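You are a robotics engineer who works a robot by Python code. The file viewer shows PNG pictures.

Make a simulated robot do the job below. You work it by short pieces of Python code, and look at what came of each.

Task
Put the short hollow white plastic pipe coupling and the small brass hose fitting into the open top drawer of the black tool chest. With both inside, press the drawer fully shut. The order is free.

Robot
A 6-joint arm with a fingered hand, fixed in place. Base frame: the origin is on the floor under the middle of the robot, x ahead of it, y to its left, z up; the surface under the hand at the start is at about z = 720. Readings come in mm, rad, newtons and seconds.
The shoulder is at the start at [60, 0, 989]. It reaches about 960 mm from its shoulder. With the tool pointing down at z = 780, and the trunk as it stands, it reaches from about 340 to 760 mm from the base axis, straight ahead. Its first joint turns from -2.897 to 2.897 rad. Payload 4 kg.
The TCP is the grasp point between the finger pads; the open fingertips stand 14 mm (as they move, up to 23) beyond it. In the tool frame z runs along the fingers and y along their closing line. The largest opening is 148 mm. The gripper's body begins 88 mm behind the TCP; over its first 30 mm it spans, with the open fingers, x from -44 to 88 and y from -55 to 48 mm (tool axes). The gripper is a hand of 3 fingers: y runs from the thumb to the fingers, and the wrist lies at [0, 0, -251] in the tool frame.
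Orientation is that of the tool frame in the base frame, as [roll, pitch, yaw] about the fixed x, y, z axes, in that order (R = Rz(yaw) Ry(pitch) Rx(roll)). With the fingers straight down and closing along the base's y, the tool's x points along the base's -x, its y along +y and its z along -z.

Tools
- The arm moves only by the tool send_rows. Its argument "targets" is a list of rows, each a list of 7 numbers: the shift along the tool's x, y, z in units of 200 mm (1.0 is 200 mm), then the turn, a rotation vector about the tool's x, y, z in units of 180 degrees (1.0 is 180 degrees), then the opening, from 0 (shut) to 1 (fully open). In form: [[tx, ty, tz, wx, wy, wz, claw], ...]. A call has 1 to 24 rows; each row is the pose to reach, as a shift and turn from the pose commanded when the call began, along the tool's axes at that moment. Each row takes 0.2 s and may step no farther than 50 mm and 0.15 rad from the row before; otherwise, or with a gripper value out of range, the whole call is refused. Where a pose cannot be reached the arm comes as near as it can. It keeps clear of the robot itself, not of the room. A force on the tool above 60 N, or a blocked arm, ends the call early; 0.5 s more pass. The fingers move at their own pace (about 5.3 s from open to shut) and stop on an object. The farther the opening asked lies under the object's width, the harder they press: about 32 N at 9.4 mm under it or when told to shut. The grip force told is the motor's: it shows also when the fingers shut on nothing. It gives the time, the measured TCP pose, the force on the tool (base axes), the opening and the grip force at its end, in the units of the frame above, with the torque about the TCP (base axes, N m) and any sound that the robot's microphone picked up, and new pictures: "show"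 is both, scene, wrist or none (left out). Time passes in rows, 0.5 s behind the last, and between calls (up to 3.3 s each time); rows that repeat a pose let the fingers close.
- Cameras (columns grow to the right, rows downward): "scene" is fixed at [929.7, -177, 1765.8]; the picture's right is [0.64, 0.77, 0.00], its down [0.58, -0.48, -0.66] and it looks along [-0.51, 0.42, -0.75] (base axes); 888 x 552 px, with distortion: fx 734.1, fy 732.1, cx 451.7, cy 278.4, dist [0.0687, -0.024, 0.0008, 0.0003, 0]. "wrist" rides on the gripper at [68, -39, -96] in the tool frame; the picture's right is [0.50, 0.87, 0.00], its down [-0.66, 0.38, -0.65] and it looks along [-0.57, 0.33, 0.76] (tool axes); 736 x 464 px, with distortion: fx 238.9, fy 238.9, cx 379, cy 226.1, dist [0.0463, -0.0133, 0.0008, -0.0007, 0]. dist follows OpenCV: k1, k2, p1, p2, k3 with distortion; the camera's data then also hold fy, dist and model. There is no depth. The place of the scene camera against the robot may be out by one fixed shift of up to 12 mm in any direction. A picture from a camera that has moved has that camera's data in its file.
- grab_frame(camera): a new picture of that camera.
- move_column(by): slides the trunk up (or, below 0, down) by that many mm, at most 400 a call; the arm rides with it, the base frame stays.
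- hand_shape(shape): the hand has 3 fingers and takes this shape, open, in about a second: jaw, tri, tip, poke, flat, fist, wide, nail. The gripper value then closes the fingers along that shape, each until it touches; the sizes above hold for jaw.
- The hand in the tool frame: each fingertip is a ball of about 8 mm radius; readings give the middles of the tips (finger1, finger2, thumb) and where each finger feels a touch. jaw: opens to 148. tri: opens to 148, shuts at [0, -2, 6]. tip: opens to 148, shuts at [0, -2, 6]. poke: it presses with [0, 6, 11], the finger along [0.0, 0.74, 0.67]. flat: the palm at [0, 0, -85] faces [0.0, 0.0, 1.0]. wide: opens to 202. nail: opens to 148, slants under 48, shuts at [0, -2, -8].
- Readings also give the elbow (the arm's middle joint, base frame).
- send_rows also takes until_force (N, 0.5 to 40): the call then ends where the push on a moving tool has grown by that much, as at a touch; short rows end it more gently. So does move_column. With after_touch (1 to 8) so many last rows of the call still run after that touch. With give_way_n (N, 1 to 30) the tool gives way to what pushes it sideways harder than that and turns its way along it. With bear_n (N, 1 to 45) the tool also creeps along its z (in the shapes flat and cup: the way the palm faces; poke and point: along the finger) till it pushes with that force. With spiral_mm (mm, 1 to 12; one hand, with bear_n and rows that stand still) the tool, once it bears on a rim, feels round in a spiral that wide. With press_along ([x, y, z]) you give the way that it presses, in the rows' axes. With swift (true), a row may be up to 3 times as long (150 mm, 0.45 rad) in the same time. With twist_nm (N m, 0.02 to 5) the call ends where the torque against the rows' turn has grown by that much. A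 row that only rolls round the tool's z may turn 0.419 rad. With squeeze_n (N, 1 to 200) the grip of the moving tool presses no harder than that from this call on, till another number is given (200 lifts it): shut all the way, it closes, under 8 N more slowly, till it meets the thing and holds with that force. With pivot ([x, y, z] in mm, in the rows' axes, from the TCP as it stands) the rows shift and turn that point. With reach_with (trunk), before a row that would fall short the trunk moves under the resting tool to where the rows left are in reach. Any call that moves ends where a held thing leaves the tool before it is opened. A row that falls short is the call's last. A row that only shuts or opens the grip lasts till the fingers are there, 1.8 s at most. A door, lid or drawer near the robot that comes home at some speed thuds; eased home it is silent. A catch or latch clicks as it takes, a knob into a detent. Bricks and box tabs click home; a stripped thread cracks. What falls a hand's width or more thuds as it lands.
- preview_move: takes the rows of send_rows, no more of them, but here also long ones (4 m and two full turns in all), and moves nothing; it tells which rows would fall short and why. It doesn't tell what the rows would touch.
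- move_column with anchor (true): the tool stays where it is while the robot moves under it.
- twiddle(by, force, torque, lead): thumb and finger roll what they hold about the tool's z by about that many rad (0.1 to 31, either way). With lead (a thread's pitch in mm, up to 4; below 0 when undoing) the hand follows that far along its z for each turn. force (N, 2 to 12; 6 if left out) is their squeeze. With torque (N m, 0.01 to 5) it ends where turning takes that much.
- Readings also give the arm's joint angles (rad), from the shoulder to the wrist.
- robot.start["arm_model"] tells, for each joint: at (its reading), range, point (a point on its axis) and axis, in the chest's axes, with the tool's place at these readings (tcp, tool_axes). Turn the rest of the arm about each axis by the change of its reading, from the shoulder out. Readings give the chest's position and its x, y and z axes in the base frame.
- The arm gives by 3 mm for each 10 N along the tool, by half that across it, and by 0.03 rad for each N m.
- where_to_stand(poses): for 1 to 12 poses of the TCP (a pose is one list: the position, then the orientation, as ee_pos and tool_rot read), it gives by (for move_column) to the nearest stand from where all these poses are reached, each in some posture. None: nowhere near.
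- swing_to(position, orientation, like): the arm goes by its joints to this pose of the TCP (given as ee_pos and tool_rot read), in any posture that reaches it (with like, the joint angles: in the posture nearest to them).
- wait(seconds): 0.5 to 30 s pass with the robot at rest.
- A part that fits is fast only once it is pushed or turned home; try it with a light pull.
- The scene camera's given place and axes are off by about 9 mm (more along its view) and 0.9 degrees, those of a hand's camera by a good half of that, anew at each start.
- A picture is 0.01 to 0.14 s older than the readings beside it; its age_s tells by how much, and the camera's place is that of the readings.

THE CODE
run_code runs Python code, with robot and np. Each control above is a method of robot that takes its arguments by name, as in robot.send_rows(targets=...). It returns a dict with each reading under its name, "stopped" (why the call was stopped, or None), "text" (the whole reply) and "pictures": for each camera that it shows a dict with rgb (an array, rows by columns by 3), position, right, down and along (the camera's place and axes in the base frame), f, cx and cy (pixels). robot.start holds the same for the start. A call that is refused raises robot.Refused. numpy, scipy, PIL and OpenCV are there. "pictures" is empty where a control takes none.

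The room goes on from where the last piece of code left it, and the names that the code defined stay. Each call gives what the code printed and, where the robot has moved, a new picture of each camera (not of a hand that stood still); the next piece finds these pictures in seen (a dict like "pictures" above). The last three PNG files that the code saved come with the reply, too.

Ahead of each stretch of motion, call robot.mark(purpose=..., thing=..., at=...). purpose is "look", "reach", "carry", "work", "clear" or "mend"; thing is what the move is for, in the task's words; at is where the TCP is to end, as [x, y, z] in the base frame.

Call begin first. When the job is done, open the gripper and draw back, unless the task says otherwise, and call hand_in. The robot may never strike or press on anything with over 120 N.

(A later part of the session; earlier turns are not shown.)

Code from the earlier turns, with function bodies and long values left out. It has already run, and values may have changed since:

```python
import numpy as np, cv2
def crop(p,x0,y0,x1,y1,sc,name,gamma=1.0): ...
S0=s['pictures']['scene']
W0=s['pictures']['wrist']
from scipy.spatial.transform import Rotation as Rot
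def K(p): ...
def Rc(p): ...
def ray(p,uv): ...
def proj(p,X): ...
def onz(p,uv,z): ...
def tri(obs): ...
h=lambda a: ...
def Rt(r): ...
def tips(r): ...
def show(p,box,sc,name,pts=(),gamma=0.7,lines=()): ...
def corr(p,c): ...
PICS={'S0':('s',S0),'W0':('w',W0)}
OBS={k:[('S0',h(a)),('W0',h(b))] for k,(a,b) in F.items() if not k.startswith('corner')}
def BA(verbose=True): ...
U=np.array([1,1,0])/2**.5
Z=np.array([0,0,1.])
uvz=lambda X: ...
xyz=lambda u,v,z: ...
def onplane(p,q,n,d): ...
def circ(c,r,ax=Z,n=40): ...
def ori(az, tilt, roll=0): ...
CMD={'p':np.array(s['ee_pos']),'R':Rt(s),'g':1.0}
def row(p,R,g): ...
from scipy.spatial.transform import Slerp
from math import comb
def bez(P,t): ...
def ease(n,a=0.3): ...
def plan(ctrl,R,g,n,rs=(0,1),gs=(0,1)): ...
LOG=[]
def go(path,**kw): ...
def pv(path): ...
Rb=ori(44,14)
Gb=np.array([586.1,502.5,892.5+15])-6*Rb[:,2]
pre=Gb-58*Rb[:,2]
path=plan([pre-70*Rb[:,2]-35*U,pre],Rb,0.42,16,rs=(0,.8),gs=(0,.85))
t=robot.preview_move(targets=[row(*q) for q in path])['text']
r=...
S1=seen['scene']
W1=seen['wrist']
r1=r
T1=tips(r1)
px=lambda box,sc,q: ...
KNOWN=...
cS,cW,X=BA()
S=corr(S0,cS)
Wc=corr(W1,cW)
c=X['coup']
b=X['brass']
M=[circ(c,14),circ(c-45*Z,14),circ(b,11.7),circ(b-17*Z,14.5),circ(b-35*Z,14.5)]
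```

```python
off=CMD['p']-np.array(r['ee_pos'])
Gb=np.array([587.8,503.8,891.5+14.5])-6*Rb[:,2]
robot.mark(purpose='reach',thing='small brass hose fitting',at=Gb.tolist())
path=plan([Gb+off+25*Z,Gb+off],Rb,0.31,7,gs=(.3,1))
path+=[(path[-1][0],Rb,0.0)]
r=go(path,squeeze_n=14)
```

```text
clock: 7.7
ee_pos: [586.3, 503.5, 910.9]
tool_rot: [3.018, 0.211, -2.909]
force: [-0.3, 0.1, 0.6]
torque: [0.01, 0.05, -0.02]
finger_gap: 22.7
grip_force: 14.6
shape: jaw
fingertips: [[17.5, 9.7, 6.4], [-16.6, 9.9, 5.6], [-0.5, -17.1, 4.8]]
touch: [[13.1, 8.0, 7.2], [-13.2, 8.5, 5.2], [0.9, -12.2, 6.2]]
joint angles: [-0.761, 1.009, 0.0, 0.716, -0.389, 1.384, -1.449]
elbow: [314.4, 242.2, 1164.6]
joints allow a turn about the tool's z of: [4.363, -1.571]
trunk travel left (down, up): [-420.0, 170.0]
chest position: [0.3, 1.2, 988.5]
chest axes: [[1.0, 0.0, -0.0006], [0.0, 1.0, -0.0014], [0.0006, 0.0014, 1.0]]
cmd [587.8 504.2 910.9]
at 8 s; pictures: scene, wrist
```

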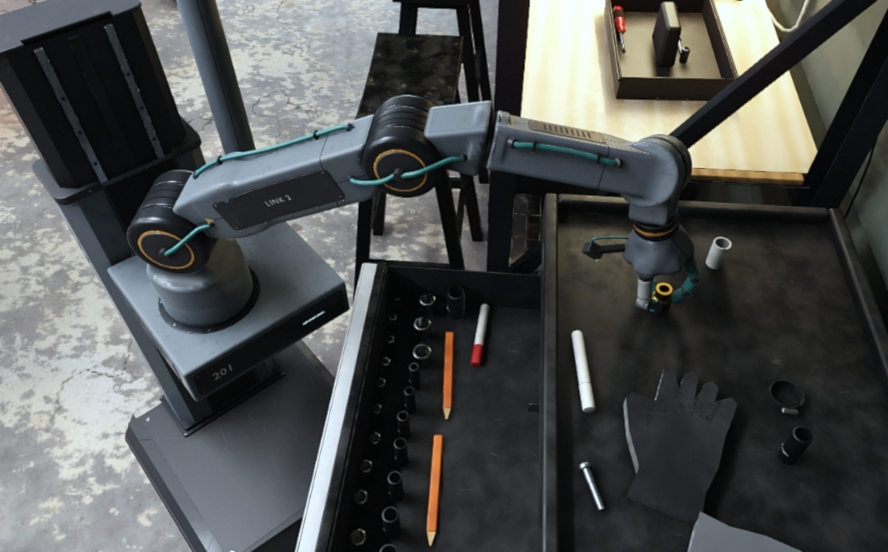

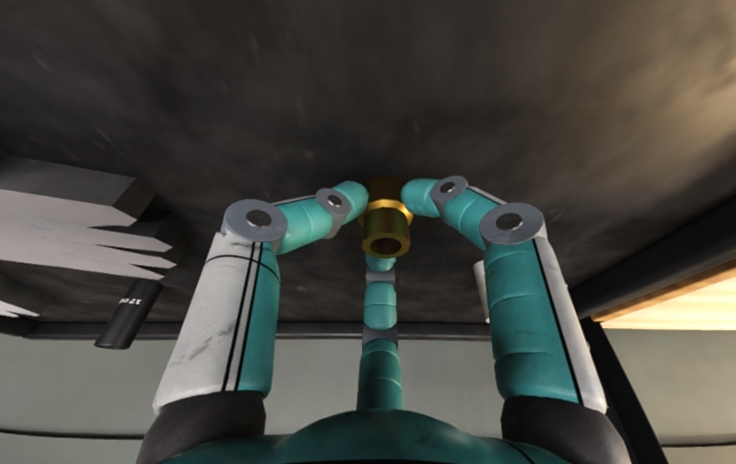

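```python
rg=r;W2=seen['wrist'];S2=seen['scene']
def hand_spheres(gap):
    rho=gap/2+8;L=[]
    for a in (30,150,270):
        d=np.array([np.cos(np.radians(a)),np.sin(np.radians(a)),0])
        L+=[(d*rho+6*Z,9),(d*(rho+17)-8*Z,11),(d*(48+.3*rho)-38*Z,13),(d*(40+.15*rho)-62*Z,12),(d*35-90*Z,18)]
    L+=[(np.array([68,-39,-100.]),22),(np.array([45,-26,-115.]),15),(-115*Z,50),(-160*Z,45),(-205*Z,50),(-251*Z,65)]
    return L
BOX={'chest':((592,-640,0),(1070,155,913)),'key':((575,-235,820),(610,-205,855)),'front':((283,-545,700),(335,62,830)),'sock':((335,-530,700),(410,55,780)),
'right':((330,-540,700),(600,-528,813)),'glove':((680,-420,890),(850,-170,925)),'pencil':((438,-400,700),(466,10,728))}
def clear(path,gap,extra=(),boxes=None):
    out={}
    for k,(lo,hi) in (boxes or BOX).items():
        ds=[]
        for p,R,g in path:
            ds.append(min(np.linalg.norm(np.maximum(0,np.maximum(np.array(lo)-uvz(p+R@c),uvz(p+R@c)-np.array(hi))))-rr for c,rr in hand_spheres(gap)+list(extra)))
        out[k]=(round(float(min(ds)),0),int(np.argmin(ds)))
        if k=='chest': print(np.array(ds))
    print(out);return out
Rp=ori(-15,14);Pb=xyz(522,-400,739.5)
path=plan([xyz(755,-60,1040),xyz(560,-290,1040),xyz(490,-400,1040),xyz(522,-400,880),xyz(522,-400,756)],Rp,0,22,rs=(.08,.7))
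print(np.array([uvz(q[0]) for q in path]))
o=clear(path[4:],25,[(5*Z,22)])
t=robot.preview_move(targets=[row(*q) for q in path])['text'];print(t)
if 'every row' in t and min(v[0] for v in o.values())>12:
    robot.mark(purpose='carry',thing='small brass hose fitting',at=Pb.tolist())
    r=go(path)
```

```text
[[ 771.8  -59.2  913.7]
 [ 770.4  -59.8  921. ]
 [ 766.   -62.8  934.9]
 [ 755.9  -71.9  954.2]
 [ 738.4  -89.9  974.3]
 [ 715.2 -115.5  991.4]
 [ 689.3 -145.5 1003.7]
 [ 663.1 -177.  1011.6]
 [ 637.  -209.3 1015.4]
 [ 611.5 -242.2 1015.2]
 [ 586.8 -275.4 1010.3]
 [ 563.7 -308.3  999.3]
 [ 543.6 -339.3  980.2]
 [ 529.  -365.3  951.3]
 [ 521.1 -383.2  914.6]
 [ 518.9 -393.3  874.5]
 [ 519.5 -397.9  836.3]
 [ 520.7 -399.5  804.3]
 [ 521.6 -399.9  780.8]
 [ 521.9 -400.   766.1]
 [ 522.  -400.   758.8]
 [ 522.  -400.   756. ]]
[34.5 51.5 63.9 71.7 75.5 75.3 70.5 64.  56.5 48.8 42.1 37.3 36.7 35.2
 34.3 34.  33.9 33.9]
{'chest': (34.0, 17), 'key': (101.0, 12), 'front': (114.0, 13), 'sock': (41.0, 17), 'right': (77.0, 17), 'glove': (56.0, 2), 'pencil': (25.0, 17)}
every row is in reach
fingertips at the last pose, as now bent (base frame): [[648.0, 104.0, 748.0], [671.0, 79.0, 756.0], [641.0, 73.0, 750.0]]
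clock: 12.5
ee_pos: [650.7, 83.8, 757.5]
tool_rot: [3.019, 0.212, 2.344]
force: [0.4, 0.5, -1.2]
torque: [0.03, 0.0, 0.03]
finger_gap: 23.4
grip_force: 14.4
shape: jaw
fingertips: [[17.9, 10.0, 6.2], [-16.9, 10.3, 5.4], [-0.5, -17.1, 4.8]]
touch: [[13.7, 7.5, 6.7], [-12.0, 8.4, 5.0], [1.0, -11.9, 6.0]]
joint angles: [-0.185, 0.845, 0.0, 1.627, -0.374, 0.532, -0.534]
elbow: [371.9, 61.2, 1220.9]
joints allow a turn about the tool's z of: [3.491, -2.443]
trunk travel left (down, up): [-420.0, 170.0]
chest position: [0.3, 1.3, 989.3]
chest axes: [[1.0, 0.0, -0.0008], [0.0, 1.0, -0.0006], [0.0008, 0.0006, 1.0]]
cmd [652.   86.3 756. ]
at 13 s; pictures: scene, wrist
```

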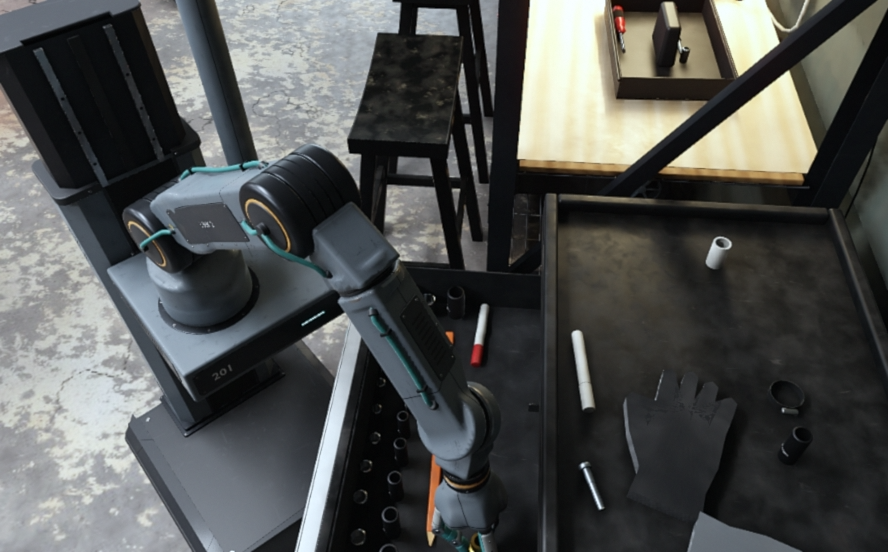

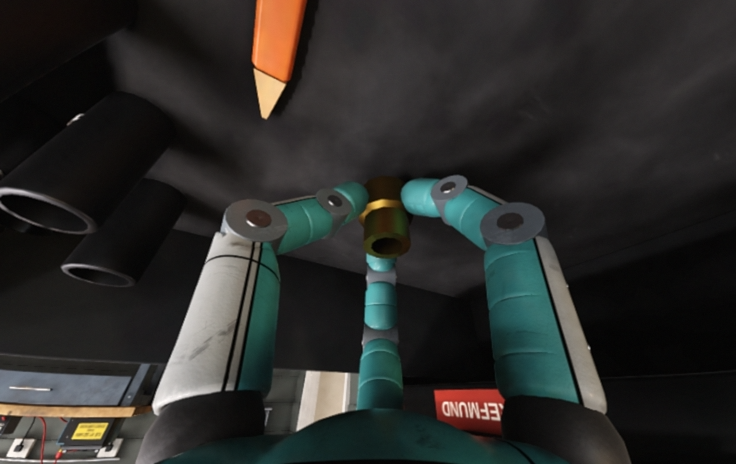

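```python
W3=seen['wrist'];r3=r
p0=CMD['p'].copy()
path=[(p0-d*Z,Rp,0) for d in (5,10,13,15,16.5,18,19.5,21,22.5,24)]
r=go(path,until_force=2.5)
```

```text
clock: 14.5
ee_pos: [650.3, 84.3, 740.3]
tool_rot: [3.019, 0.212, 2.344]
force: [-0.3, 1.5, 1.1]
torque: [0.0, 0.04, 0.02]
finger_gap: 23.6
grip_force: 14.1
shape: jaw
fingertips: [[16.8, 11.2, 5.1], [-18.2, 10.0, 5.6], [-0.5, -17.1, 4.8]]
touch: [[11.9, 8.9, 5.8], [-13.0, 9.4, 5.4], [1.0, -12.7, 7.1]]
joint angles: [-0.185, 0.873, 0.0, 1.628, -0.379, 0.499, -0.511]
elbow: [378.4, 60.4, 1214.6]
joints allow a turn about the tool's z of: [3.491, -2.443]
trunk travel left (down, up): [-421.0, 169.0]
chest position: [0.2, 1.4, 989.3]
chest axes: [[1.0, 0.0, -0.0007], [0.0, 1.0, -0.0007], [0.0007, 0.0007, 1.0]]
stopped in row 7: the force on the tool changed by as much as was asked; the commanded pose now lies on the row's line, as far along as the tool got
cmd [650.3  84.3 740.3]
at 14 s; pictures: scene, wrist
```

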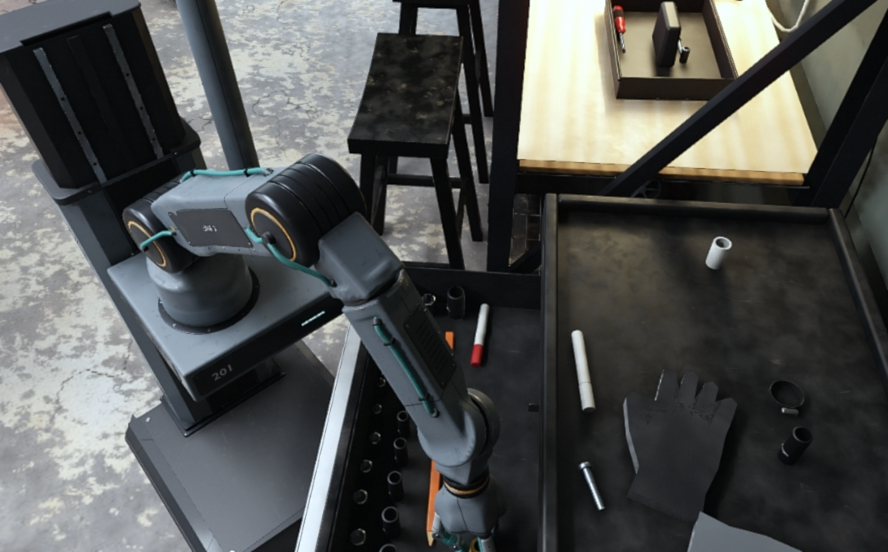

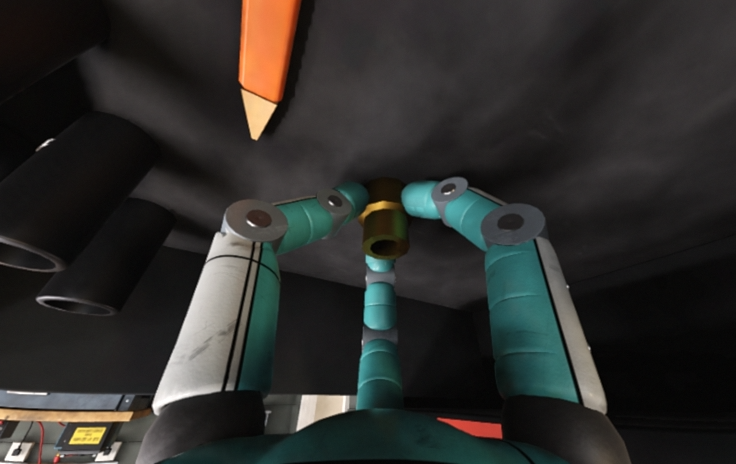

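```python
CMD.update(p=np.array([p0[0],p0[1],r['ee_pos'][2]]),R=Rp,g=0)
def go(path,**kw):
    a=CMD['p'].copy();r=robot.send_rows(targets=[row(*q) for q in path],**kw);LOG.append(r)
    if r['stopped']:
        e=np.array(r['ee_pos']);P=[a]+[np.array(q[0]) for q in path];best=None
        for i,(x,y) in enumerate(zip(P[:-1],P[1:])):
            d=y-x;t=np.clip((e-x)@d/max(d@d,1e-9),0,1);q=x+t*d
            if best is None or np.linalg.norm(q-e)<best[0]: best=(np.linalg.norm(q-e),q,i)
        CMD.update(p=best[1],R=path[best[2]][1],g=path[best[2]][2])
    else: CMD.update(p=np.array(path[-1][0]),R=path[-1][1],g=path[-1][2])
    print(r['text']);print('cmd',CMD['p'],'uvz',uvz(np.array(r['ee_pos'])));return r
up=CMD['p']+60*Z-4*U
robot.mark(purpose='clear',thing='small brass hose fitting',at=up.tolist())
CMD['g']=0.36
path=[(CMD['p'].copy(),Rp,0.36)]+plan([up],Rp,0.42,5,gs=(.2,1))
r=go(path)
```

```text
clock: 17.1
ee_pos: [647.7, 80.6, 799.7]
tool_rot: [3.018, 0.212, 2.344]
force: [-0.4, 1.7, -0.4]
torque: [-0.01, 0.02, 0.01]
finger_gap: 61.8
grip_force: 0.1
shape: jaw
fingertips: [[32.9, 19.2, 5.9], [-33.0, 19.1, 5.9], [0.2, -38.3, 6.2]]
joint angles: [-0.182, 0.761, 0.0, 1.63, -0.363, 0.623, -0.6]
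elbow: [353.6, 54.1, 1247.8]
joints allow a turn about the tool's z of: [3.491, -2.443]
trunk travel left (down, up): [-421.0, 169.0]
chest position: [0.2, 1.3, 989.3]
chest axes: [[1.0, 0.0, -0.0007], [0.0, 1.0, -0.0006], [0.0007, 0.0006, 1.0]]
cmd [649.1  83.4 800.3] uvz [ 515.  -401.   799.7]
at 17 s; pictures: scene, wrist
```

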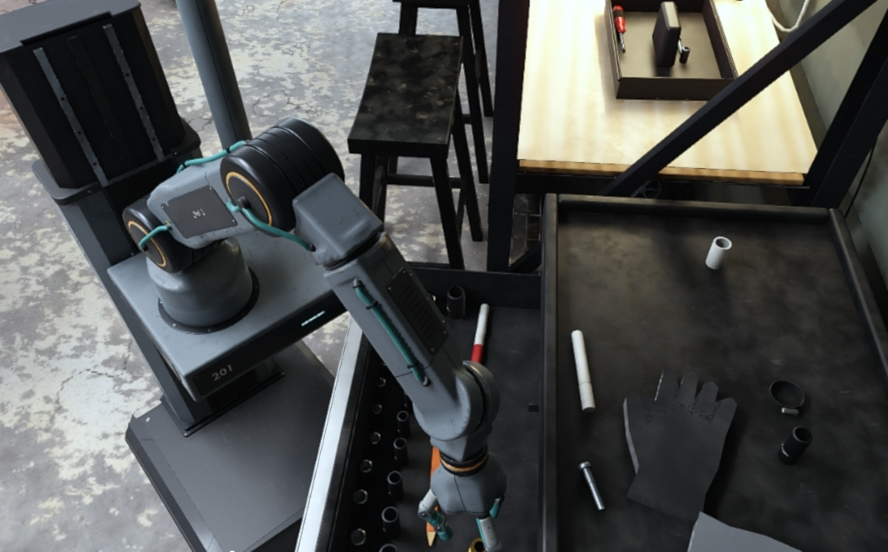

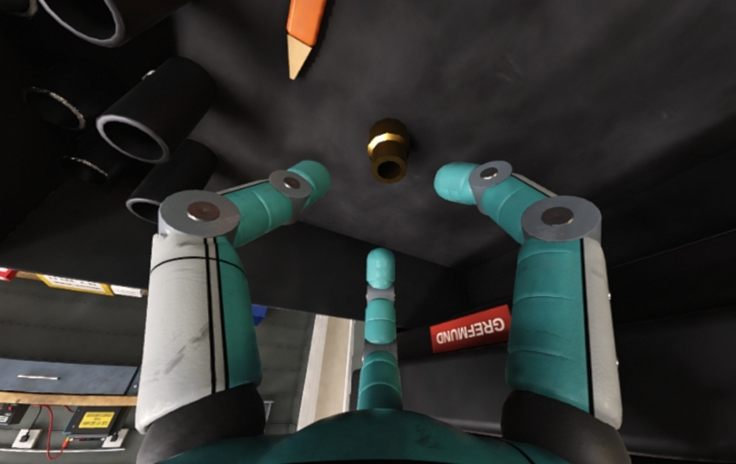

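```python
W4=seen['wrist'];r4=r;S4=seen['scene']
AZ=50.4;Rk=ori(AZ,34);dA=np.array([np.cos(np.radians(AZ)),np.sin(np.radians(AZ)),0])
Gk=np.array([587.1,637.1,891.5+27])+2.2*dA-6*Rk[:,2]
pre=Gk-58*Rk[:,2]
path=plan([xyz(505,-400,990),xyz(520,-310,1060),xyz(640,-80,1040),pre-110*Rk[:,2]-15*dA,pre],Rk,0.42,22,rs=(.15,.85))
print(np.array([uvz(q[0]) for q in path]))
o=clear(path,62)
t=robot.preview_move(targets=[row(*q) for q in path]+[row(Gk+2*dA,Rk,.3)])['text'];print(t)
if 'every row' in t and min(v[0] for v in o.values())>12:
    robot.mark(purpose='reach',thing='short hollow white plastic pipe coupling',at=Gk.tolist())
    r=go(path)
```

```text
[[ 517.8 -400.   803.4]
 [ 517.3 -399.9  811.4]
 [ 516.3 -399.2  827.6]
 [ 515.3 -396.6  853.3]
 [ 515.1 -389.5  887.7]
 [ 517.8 -374.   926.6]
 [ 525.6 -347.9  962.5]
 [ 538.6 -314.3  990. ]
 [ 555.6 -276.9 1009.3]
 [ 575.3 -238.2 1022.4]
 [ 597.3 -199.4 1031.1]
 [ 621.  -161.1 1036.4]
 [ 646.6 -123.7 1038.9]
 [ 674.1  -87.5 1038.9]
 [ 703.5  -53.1 1036.1]
 [ 735.2  -21.5 1029.8]
 [ 766.7    4.  1019.2]
 [ 794.    20.4 1005.1]
 [ 813.5   28.3  990.6]
 [ 824.9   31.2  979.7]
 [ 830.2   32.   973.9]
 [ 832.2   32.2  971.6]]
[ 35.5  36.   37.   38.4  38.5  42.5  55.5  69.2  80.8  89.8  96.6  98.8
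 101.1 100.9  98.   91.8  81.3  67.2  52.7  41.8  36.   33.7]
{'chest': (34.0, 21), 'key': (97.0, 2), 'front': (106.0, 1), 'sock': (46.0, 0), 'right': (72.0, 0), 'glove': (105.0, 13), 'pencil': (57.0, 0)}
every row is in reach
fingertips at the last pose, as now bent (base frame): [[553.0, 648.0, 908.0], [610.0, 663.0, 941.0], [605.0, 605.0, 908.0]]
clock: 21.8
ee_pos: [564.9, 609.9, 972.1]
tool_rot: [2.819, 0.505, -2.874]
force: [0.3, -0.2, -0.1]
torque: [-0.02, -0.03, -0.01]
finger_gap: 61.9
grip_force: 0.0
shape: jaw
fingertips: [[32.9, 19.2, 5.9], [-33.0, 19.1, 5.9], [0.2, -38.3, 6.2]]
joint angles: [-0.878, 0.925, 0.0, 0.808, -0.255, 0.951, -1.297]
elbow: [272.6, 255.9, 1195.8]
joints allow a turn about the tool's z of: [4.189, -1.571]
trunk travel left (down, up): [-421.0, 169.0]
chest position: [-0.4, 2.1, 989.3]
chest axes: [[1.0, 0.0, -0.0005], [0.0, 1.0, -0.0015], [0.0005, 0.0015, 1.0]]
cmd [565.7 611.2 971.6] uvz [830.7  31.8 972.1]
at 22 s; pictures: scene, wrist
```

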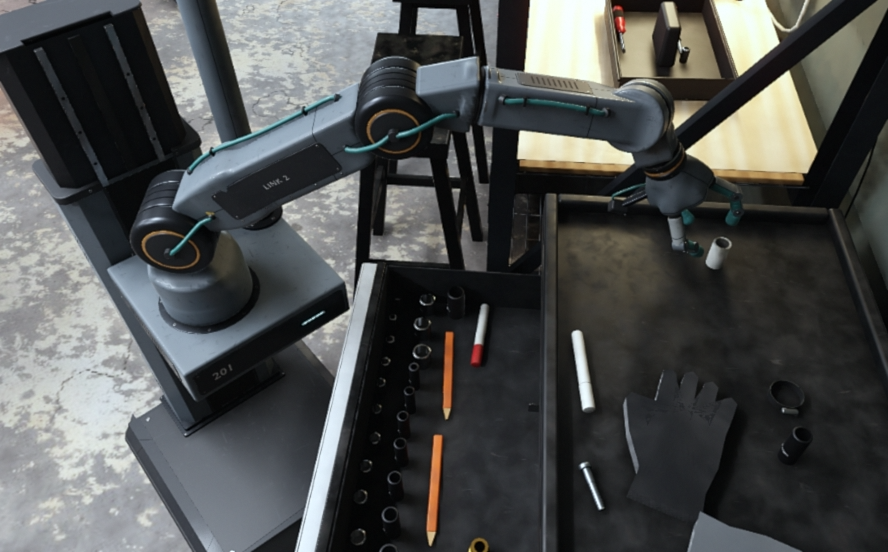

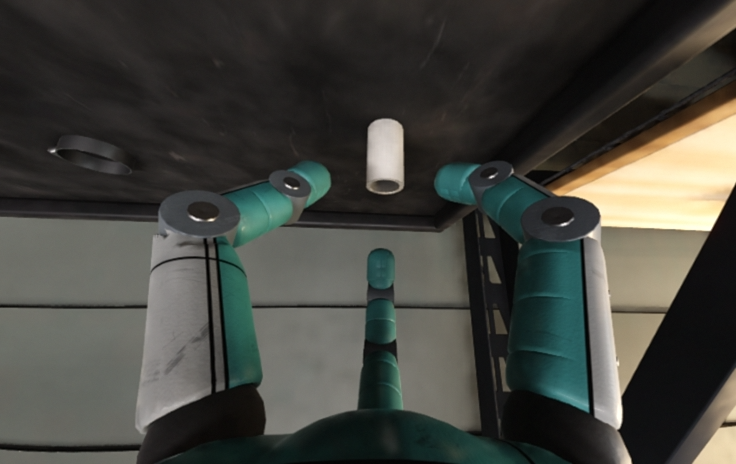

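```python
W5=seen['wrist'];r5=r;S5=seen['scene'];Wc=corr(W5,cW);T5=tips(r5)
show(W5,(330,100,440,210),9,'a.png',lines=[proj(Wc,m) for m in M[:2]],gamma=1)
show(S5,(640,170,780,290),8,'b.png',proj(S,T5),lines=[proj(S,m) for m in M[:2]])
show(W4,(250,20,430,200),6,'c.png',proj(corr(W4,cW),X['p2']))
```

```text
at 22 s; pictures: a.png, b.png, c.png
```

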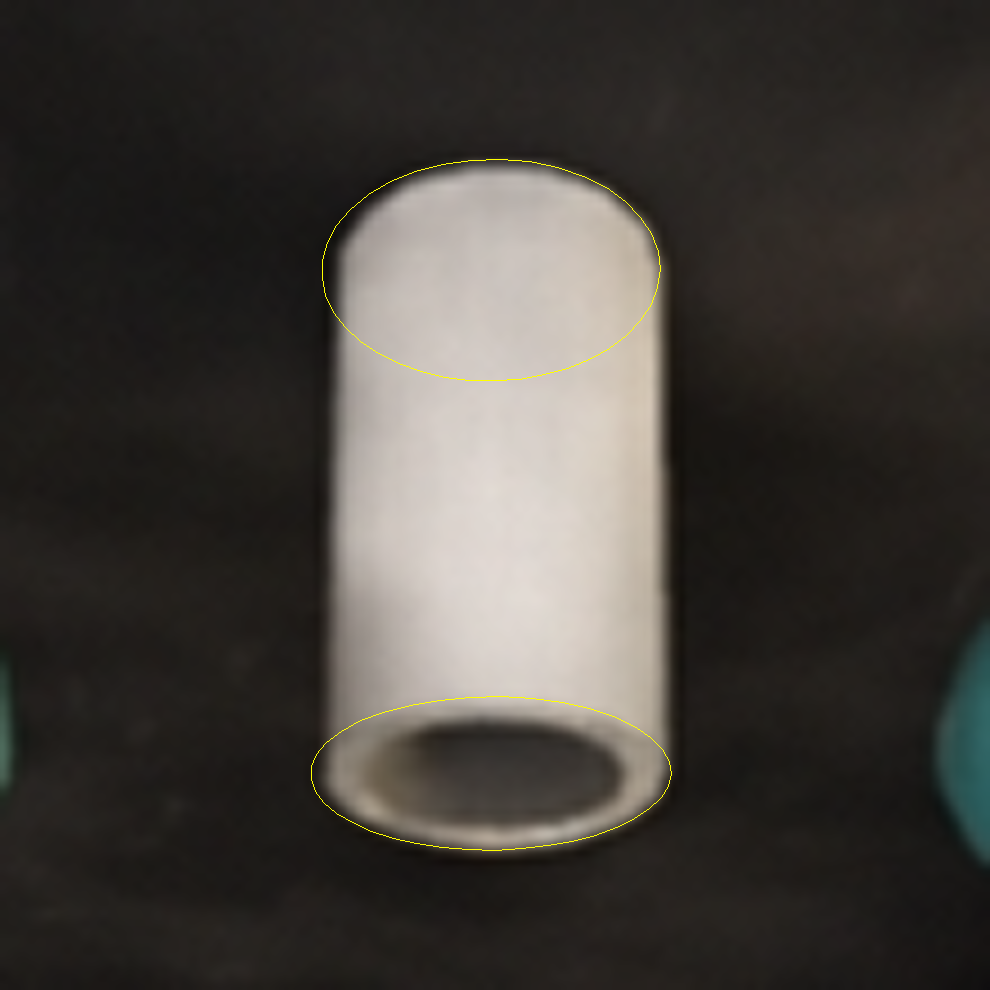

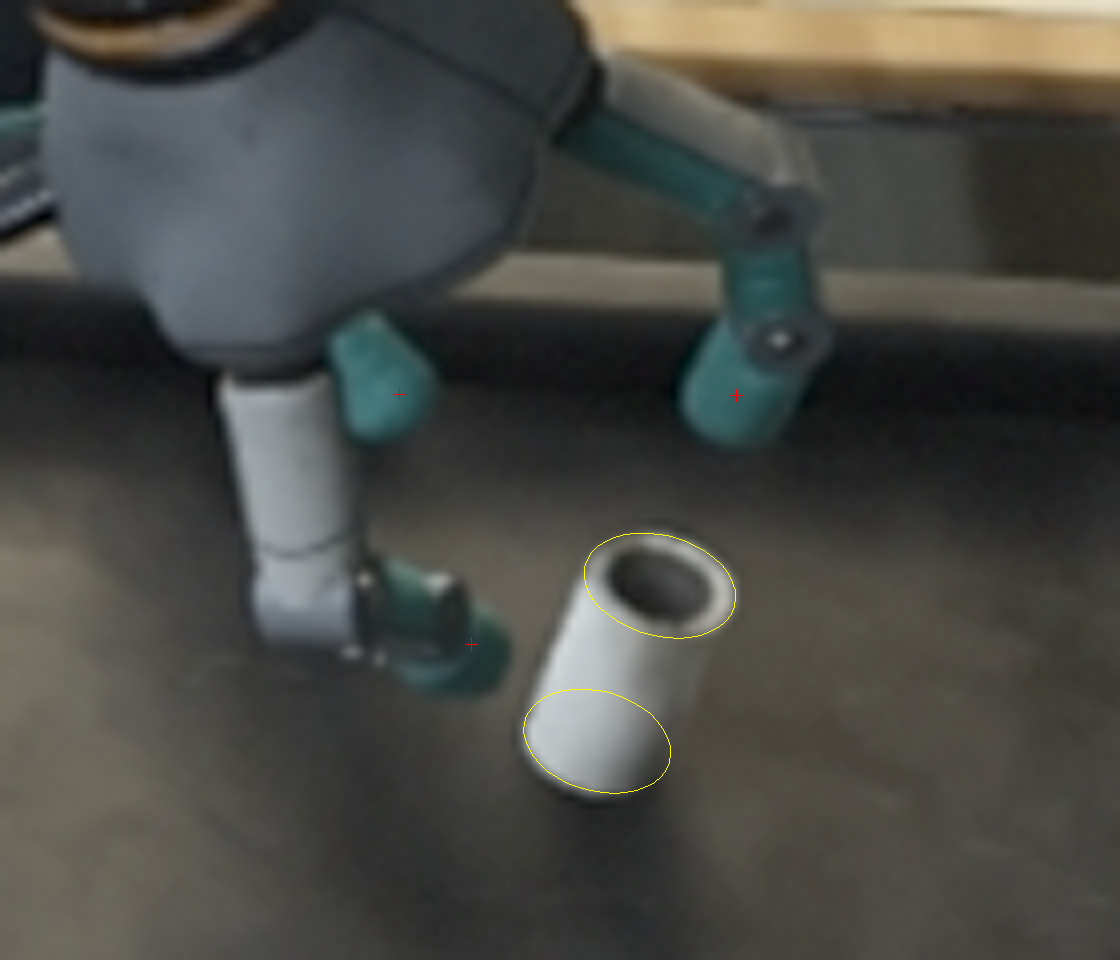

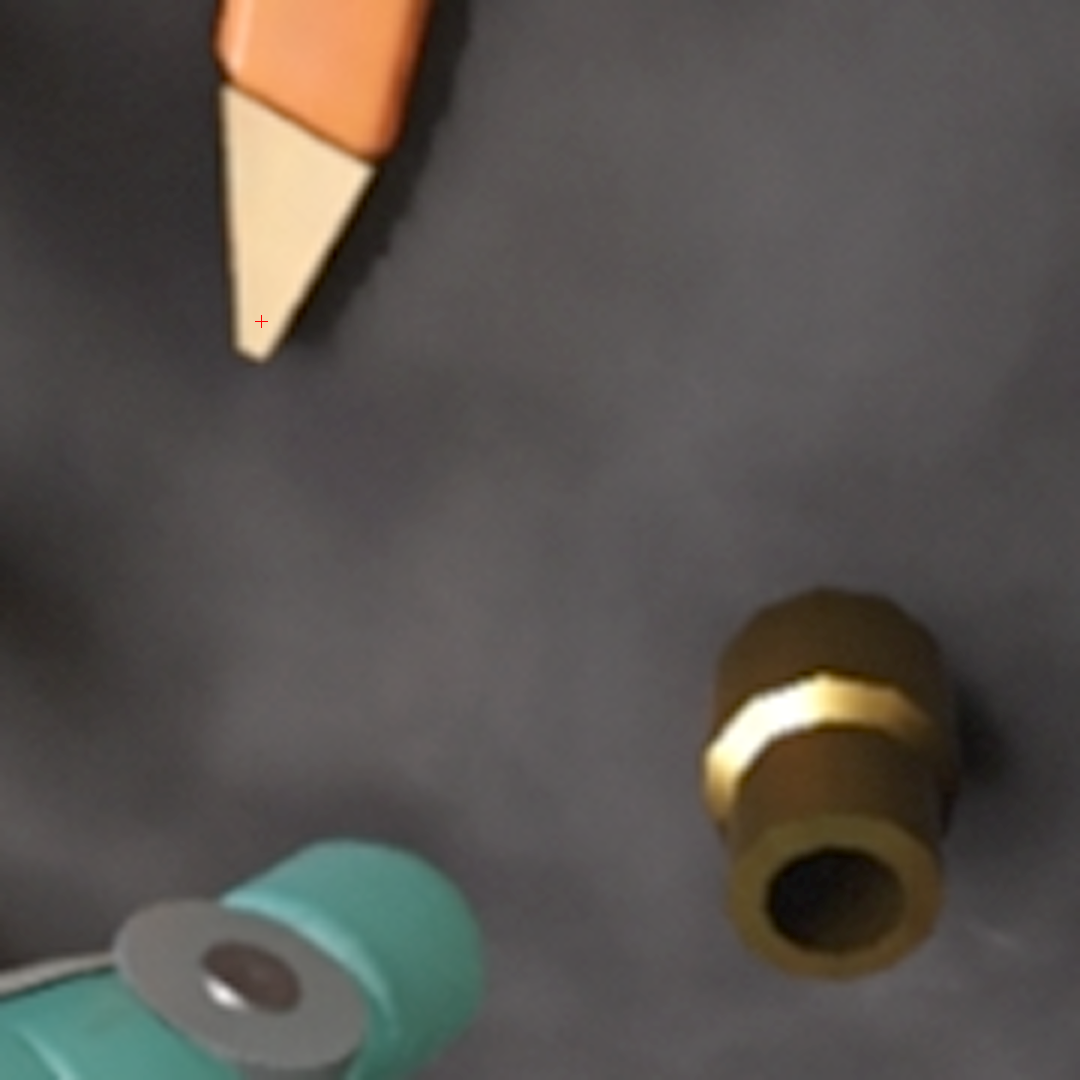

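```python
off=CMD['p']-np.array(r['ee_pos']);off[2]=0
Gk=np.array([586.8,637.4,891.5+27])+2.0*dA-6*Rk[:,2]
robot.mark(purpose='reach',thing='short hollow white plastic pipe coupling',at=Gk.tolist())
path=plan([Gk+off+22*Z-8*dA,Gk+off],Rk,0.30,7,gs=(.4,1))
path+=[(path[-1][0],Rk,0.0)]
r=go(path,squeeze_n=10)
W6=seen['wrist']
```

```text
clock: 25.1
ee_pos: [585.6, 637.3, 923.3]
tool_rot: [2.819, 0.505, -2.874]
force: [-0.3, -0.5, 0.3]
torque: [-0.02, -0.03, 0.0]
finger_gap: 27.3
grip_force: 10.3
shape: jaw
fingertips: [[17.3, 10.3, 5.1], [-14.5, 7.7, 4.7], [0.2, -20.9, 4.6]]
touch: [[13.1, 6.9, 6.0], [-10.3, 6.3, 2.7], [-0.6, -15.0, 5.5]]
joint angles: [-0.88, 1.131, 0.0, 0.524, -0.284, 1.045, -1.321]
elbow: [296.9, 285.2, 1120.4]
joints allow a turn about the tool's z of: [4.189, -1.571]
trunk travel left (down, up): [-421.0, 169.0]
chest position: [-0.3, 2.1, 989.4]
chest axes: [[1.0, 0.0, -0.0005], [0.0, 1.0, -0.0015], [0.0005, 0.0015, 1.0]]
cmd [586.7 637.7 923.5] uvz [864.7  36.6 923.3]
at 25 s; pictures: scene, wrist
```

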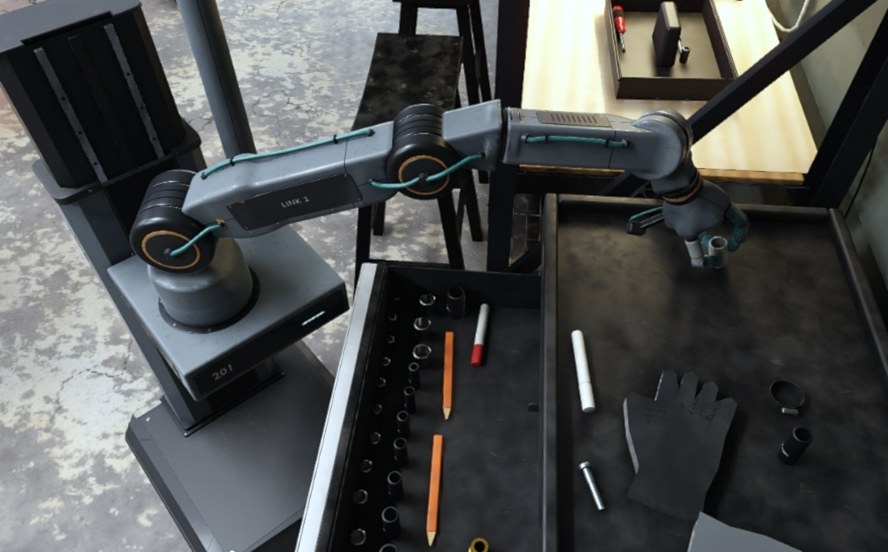

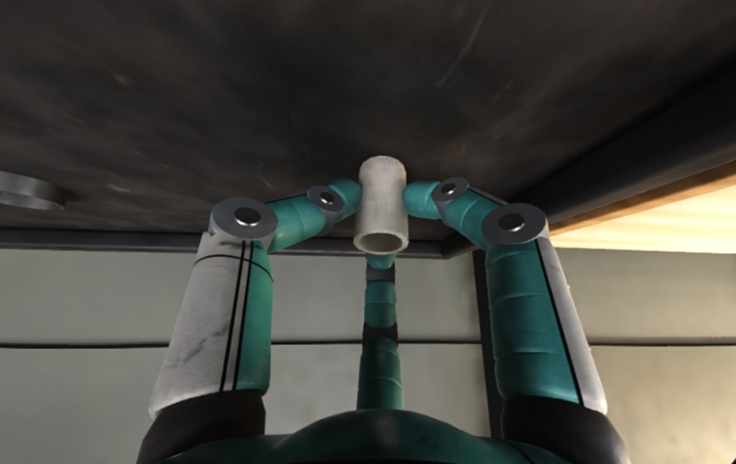

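```python
r6=r;S6=seen['scene'];Wc=corr(W6,cW)
c=np.array([586.8,637.4,936.6]);M=[circ(c,13.5),circ(c-45*Z,13.5)]
show(W6,(320,145,440,275),9,'a.png',proj(Wc,tips(r6)),lines=[proj(Wc,m) for m in M],gamma=1)
show(S6,(670,200,770,290),11,'b.png',proj(S,tips(r6)),lines=[proj(S,m) for m in M])
print(tips(r6), np.array(r6['ee_pos'])+np.array(r6['touch'])@Rt(r6).T)
```

```text
[[568.7 644.5 913.6]
 [596.5 649.4 928.6]
 [595.4 620.9 913.6]] [[573.9 642.9 913.9]
 [592.8 646.3 927.8]
 [594.1 626.7 914.9]]
at 25 s; pictures: a.png, b.png
```

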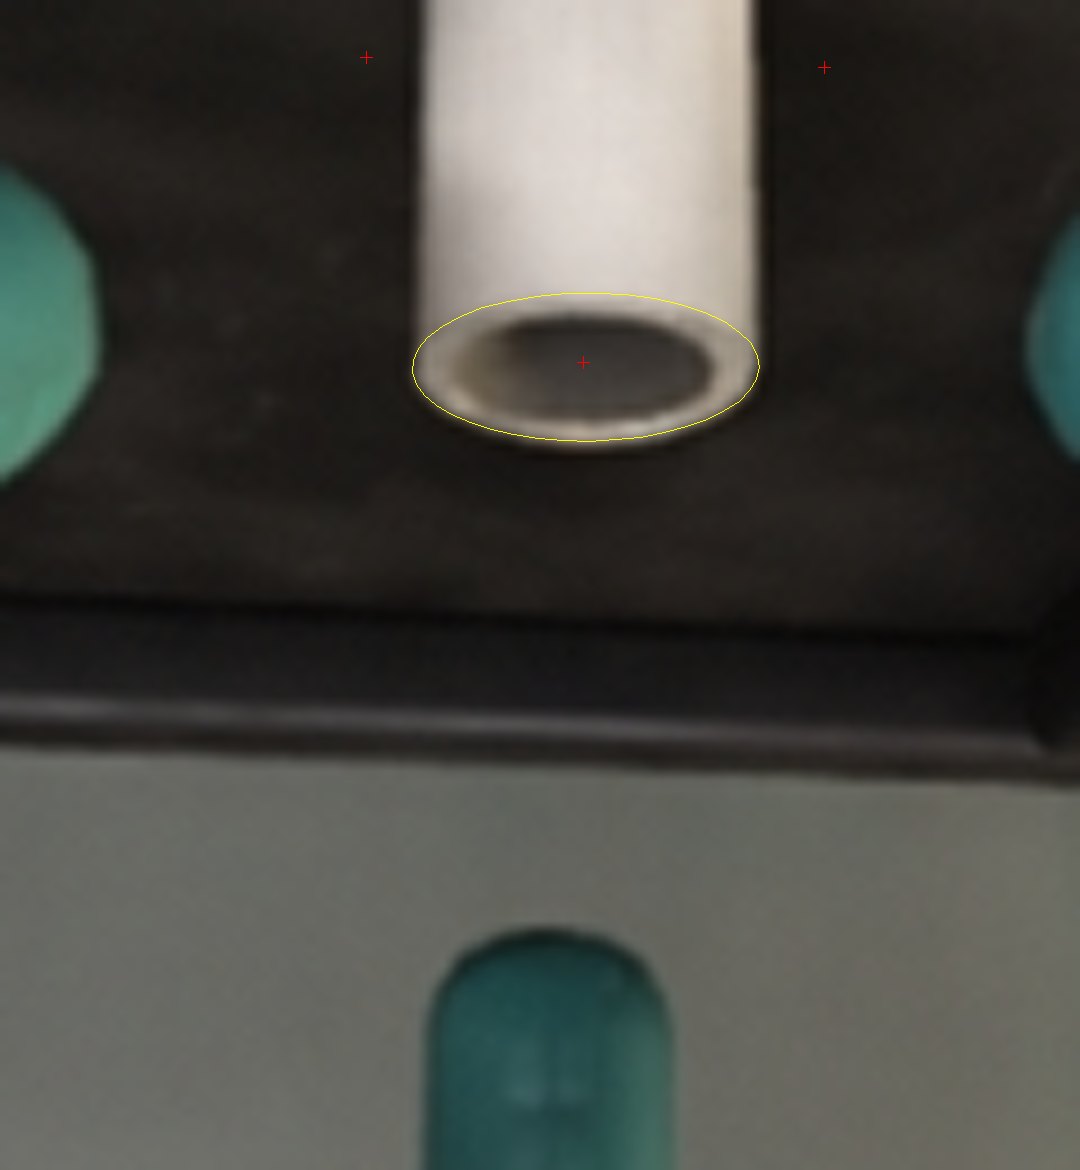

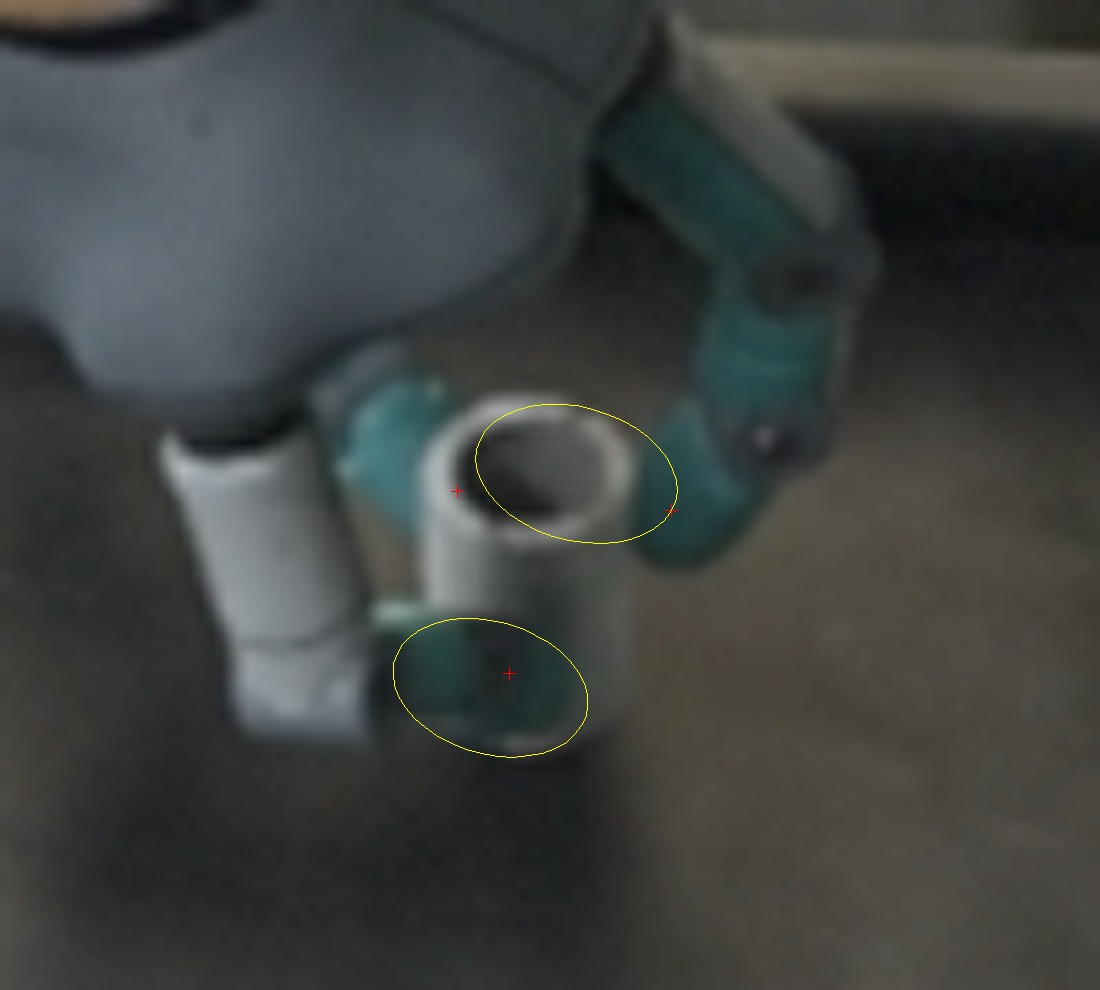

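```python
W6=seen['wrist'];print(W6['position'])
def fitcoup(Wp,r,name,th=75):
    Wc=corr(Wp,cW);R=Rt(r);e=np.array(r['ee_pos']);sc=4;x0,y0,x1,y1=335,135,430,290
    im=cv2.resize(Wp['rgb'][y0:y1,x0:x1],None,fx=sc,fy=sc,interpolation=cv2.INTER_CUBIC).astype(int)
    return Wc,im
Wc=corr(W6,cW)
def cyl(cen,ax): return [circ(cen+22.5*ax,13.4,ax),circ(cen-22.5*ax,13.4,ax),circ(cen+22.5*ax,10.5,ax)]
a=np.radians(15);ax=np.cos(a)*Z-np.sin(a)*dA;cen=np.array([586.8,637.4,916.8])-1.0*dA
M=cyl(cen,ax)
show(W6,(320,145,440,275),9,'a.png',proj(Wc,tips(r6)),lines=[proj(Wc,m) for m in M],gamma=1)
show(S6,(670,200,770,290),11,'b.png',proj(S,tips(r6)),lines=[proj(S,m) for m in M])
```

```text
[510.7 545.7 960.5]
at 25 s; pictures: a.png, b.png
```

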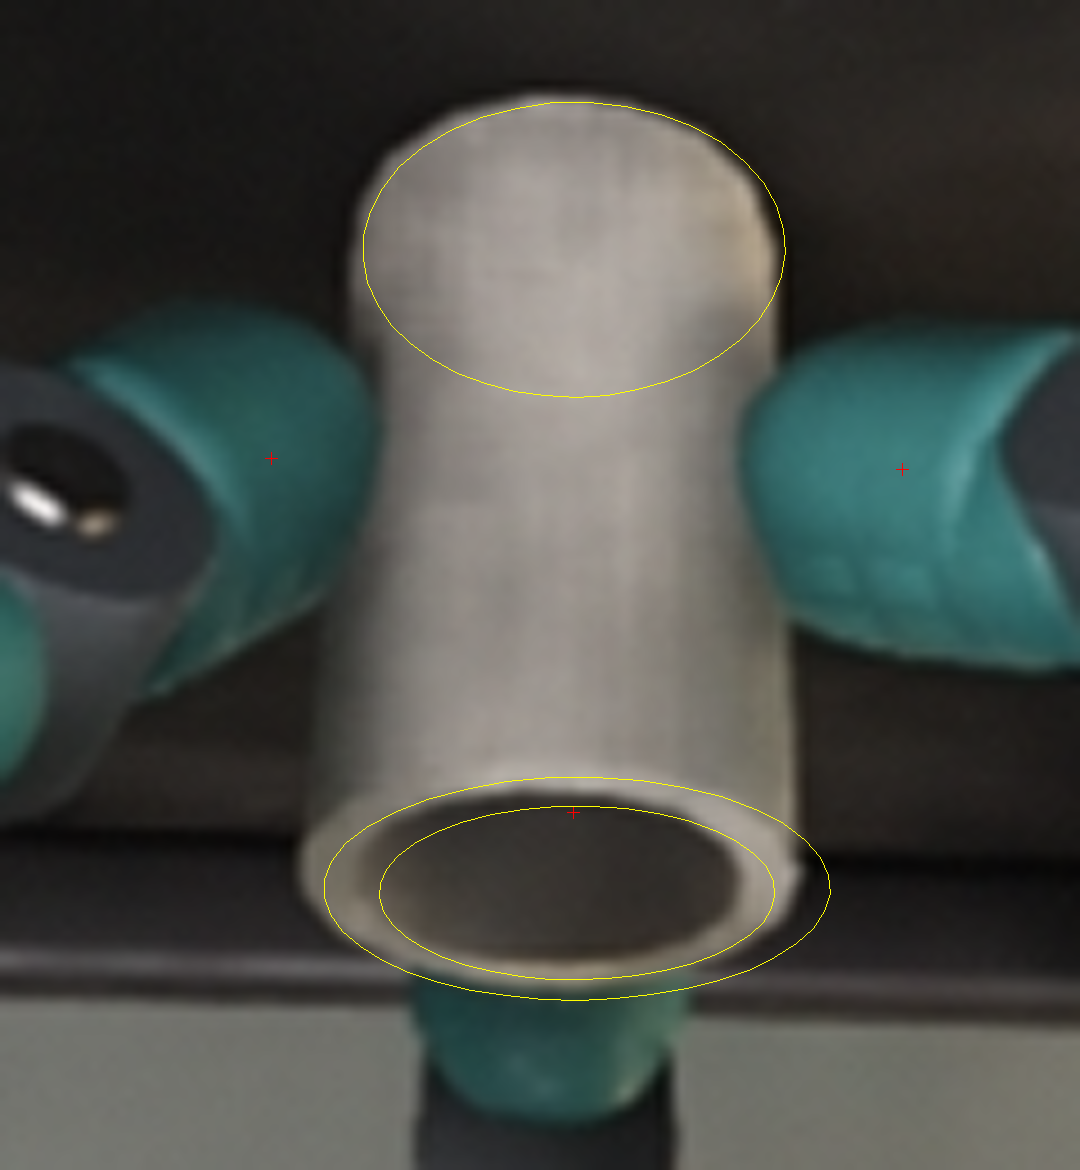

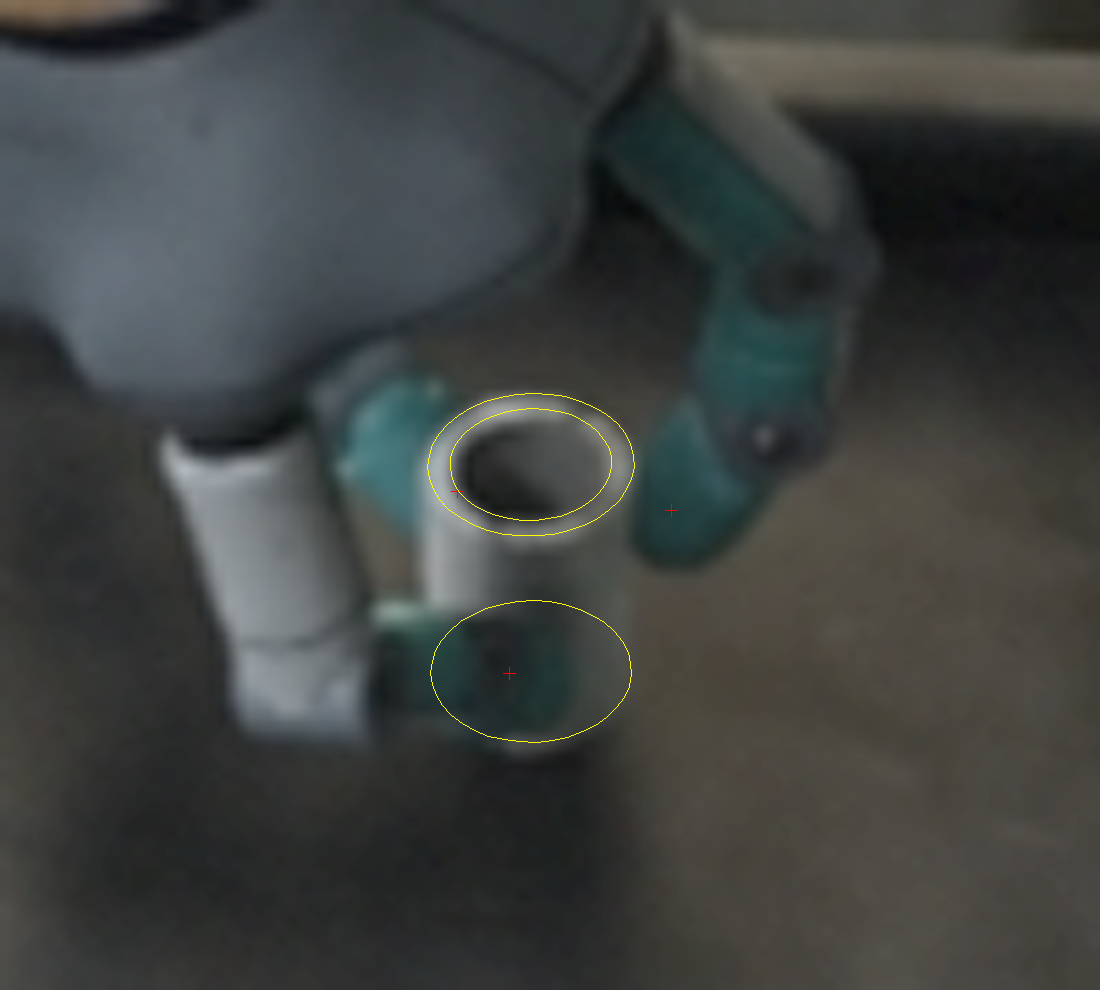

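```python
BOX['brass']=((504,-420,700),(538,-386,758))
Rq=ori(-15,19);Pk=xyz(520,-320,750)
path=plan([xyz(845,33,1010),xyz(700,-60,1060),xyz(520,-260,1030),xyz(480,-320,1060),xyz(520,-320,890),xyz(520,-320,772)],Rq,0,24,rs=(.1,.72))
print(np.array([uvz(q[0]) for q in path]))
o=clear(path[4:],28,[(5*Z,28)])
t=robot.preview_move(targets=[row(*q) for q in path])['text'];print(t)
if 'every row' in t and min(v[0] for v in o.values())>12:
    robot.mark(purpose='carry',thing='short hollow white plastic pipe coupling',at=Pk.tolist())
    r=go(path)
```

```text
[[ 865.1   35.9  926.2]
 [ 863.    35.3  932.6]
 [ 857.3   32.8  944.5]
 [ 845.1   26.   960.9]
 [ 824.9   13.   978.6]
 [ 798.1   -6.6  994.6]
 [ 767.2  -31.  1007.4]
 [ 735.4  -57.9 1016.8]
 [ 703.9  -85.9 1023.3]
 [ 672.9 -115.  1027.2]
 [ 642.5 -144.8 1028.6]
 [ 612.8 -175.4 1027.3]
 [ 584.2 -206.7 1022.3]
 [ 557.5 -238.2 1011.9]
 [ 534.5 -268.5  992.9]
 [ 519.3 -293.4  962.1]
 [ 513.7 -308.6  922.9]
 [ 514.1 -315.9  882.2]
 [ 516.3 -318.8  845.6]
 [ 518.4 -319.7  816. ]
 [ 519.5 -320.   794.7]
 [ 519.9 -320.   781.4]
 [ 520.  -320.   774.7]
 [ 520.  -320.   772. ]]
[33.4 49.3 62.1 71.5 77.8 81.7 83.1 81.7 76.8 71.9 66.  56.4 49.6 43.1
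 40.8 38.8 37.7 37.2 37.2 37.1]
{'chest': (33.0, 0), 'key': (31.0, 16), 'front': (110.0, 19), 'sock': (40.0, 19), 'right': (161.0, 19), 'glove': (80.0, 6), 'pencil': (36.0, 19), 'brass': (37.0, 19)}
every row is in reach
fingertips at the last pose, as now bent (base frame): [[591.0, 159.0, 765.0], [610.0, 136.0, 774.0], [581.0, 125.0, 765.0]]
clock: 30.5
ee_pos: [593.6, 138.1, 773.6]
tool_rot: [2.97, 0.286, 2.331]
force: [0.8, -0.6, 0.2]
torque: [0.02, -0.01, -0.01]
finger_gap: 26.2
grip_force: 7.0
shape: jaw
fingertips: [[17.4, 8.9, 4.5], [-16.9, 8.1, 5.3], [0.2, -20.9, 4.6]]
touch: [[13.3, 5.9, 5.6], [-10.4, 6.1, 3.5], [0.8, -15.9, 6.6]]
joint angles: [-0.337, 0.721, 0.0, 1.878, -0.714, 0.368, 0.028]
elbow: [330.5, 95.8, 1256.3]
joints allow a turn about the tool's z of: [2.967, -2.967]
trunk travel left (down, up): [-421.0, 169.0]
chest position: [0.7, -0.3, 988.1]
chest axes: [[1.0, 0.0, -0.0006], [0.0, 1.0, -0.0008], [0.0006, 0.0008, 1.0]]
cmd [594.  141.4 772. ] uvz [ 517.4 -322.1  773.6]
at 30 s; pictures: scene, wrist
```

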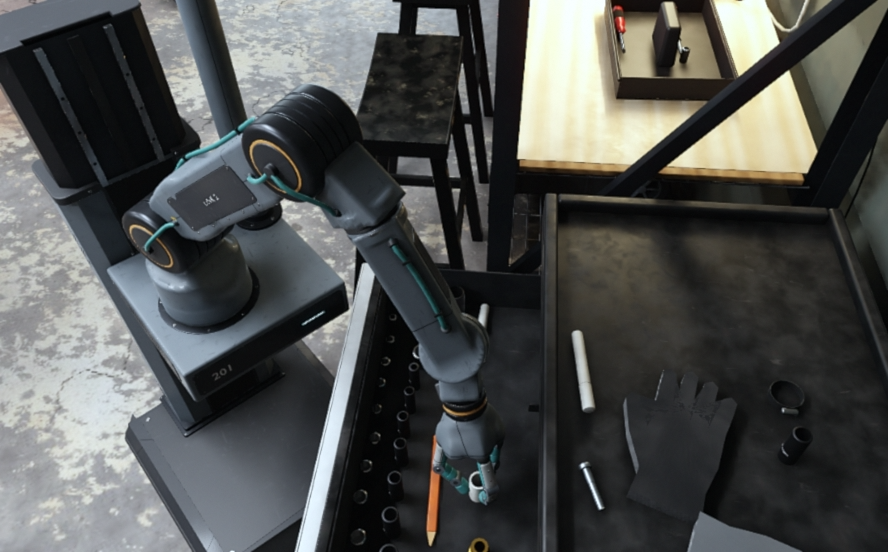

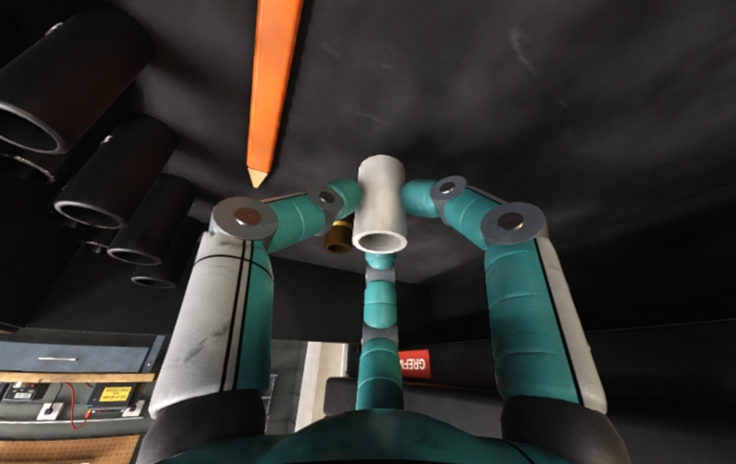

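```python
W7=seen['wrist'];S7=seen['scene'];r7=r;Wc=corr(W7,cW)
ct=Rt(r6).T@(cen-np.array(r6['ee_pos']));c7=np.array(r7['ee_pos'])+Rt(r7)@ct-0.6*Z-1.3*Wc['right'];print(c7,uvz(c7))
M=cyl(c7,Z)
show(W7,(320,145,440,275),9,'a.png',lines=[proj(Wc,m) for m in M],gamma=1)
show(S7,(430,445,530,545),11,'b.png',proj(S,tips(r7)),lines=[proj(S,m) for m in M])
show(W7,(0,0,736,464),2,'c.png',gamma=.4)
```

```text
[591.3 136.5 766.8] [ 514.6 -321.6  766.8]
at 30 s; pictures: a.png, b.png, c.png
```

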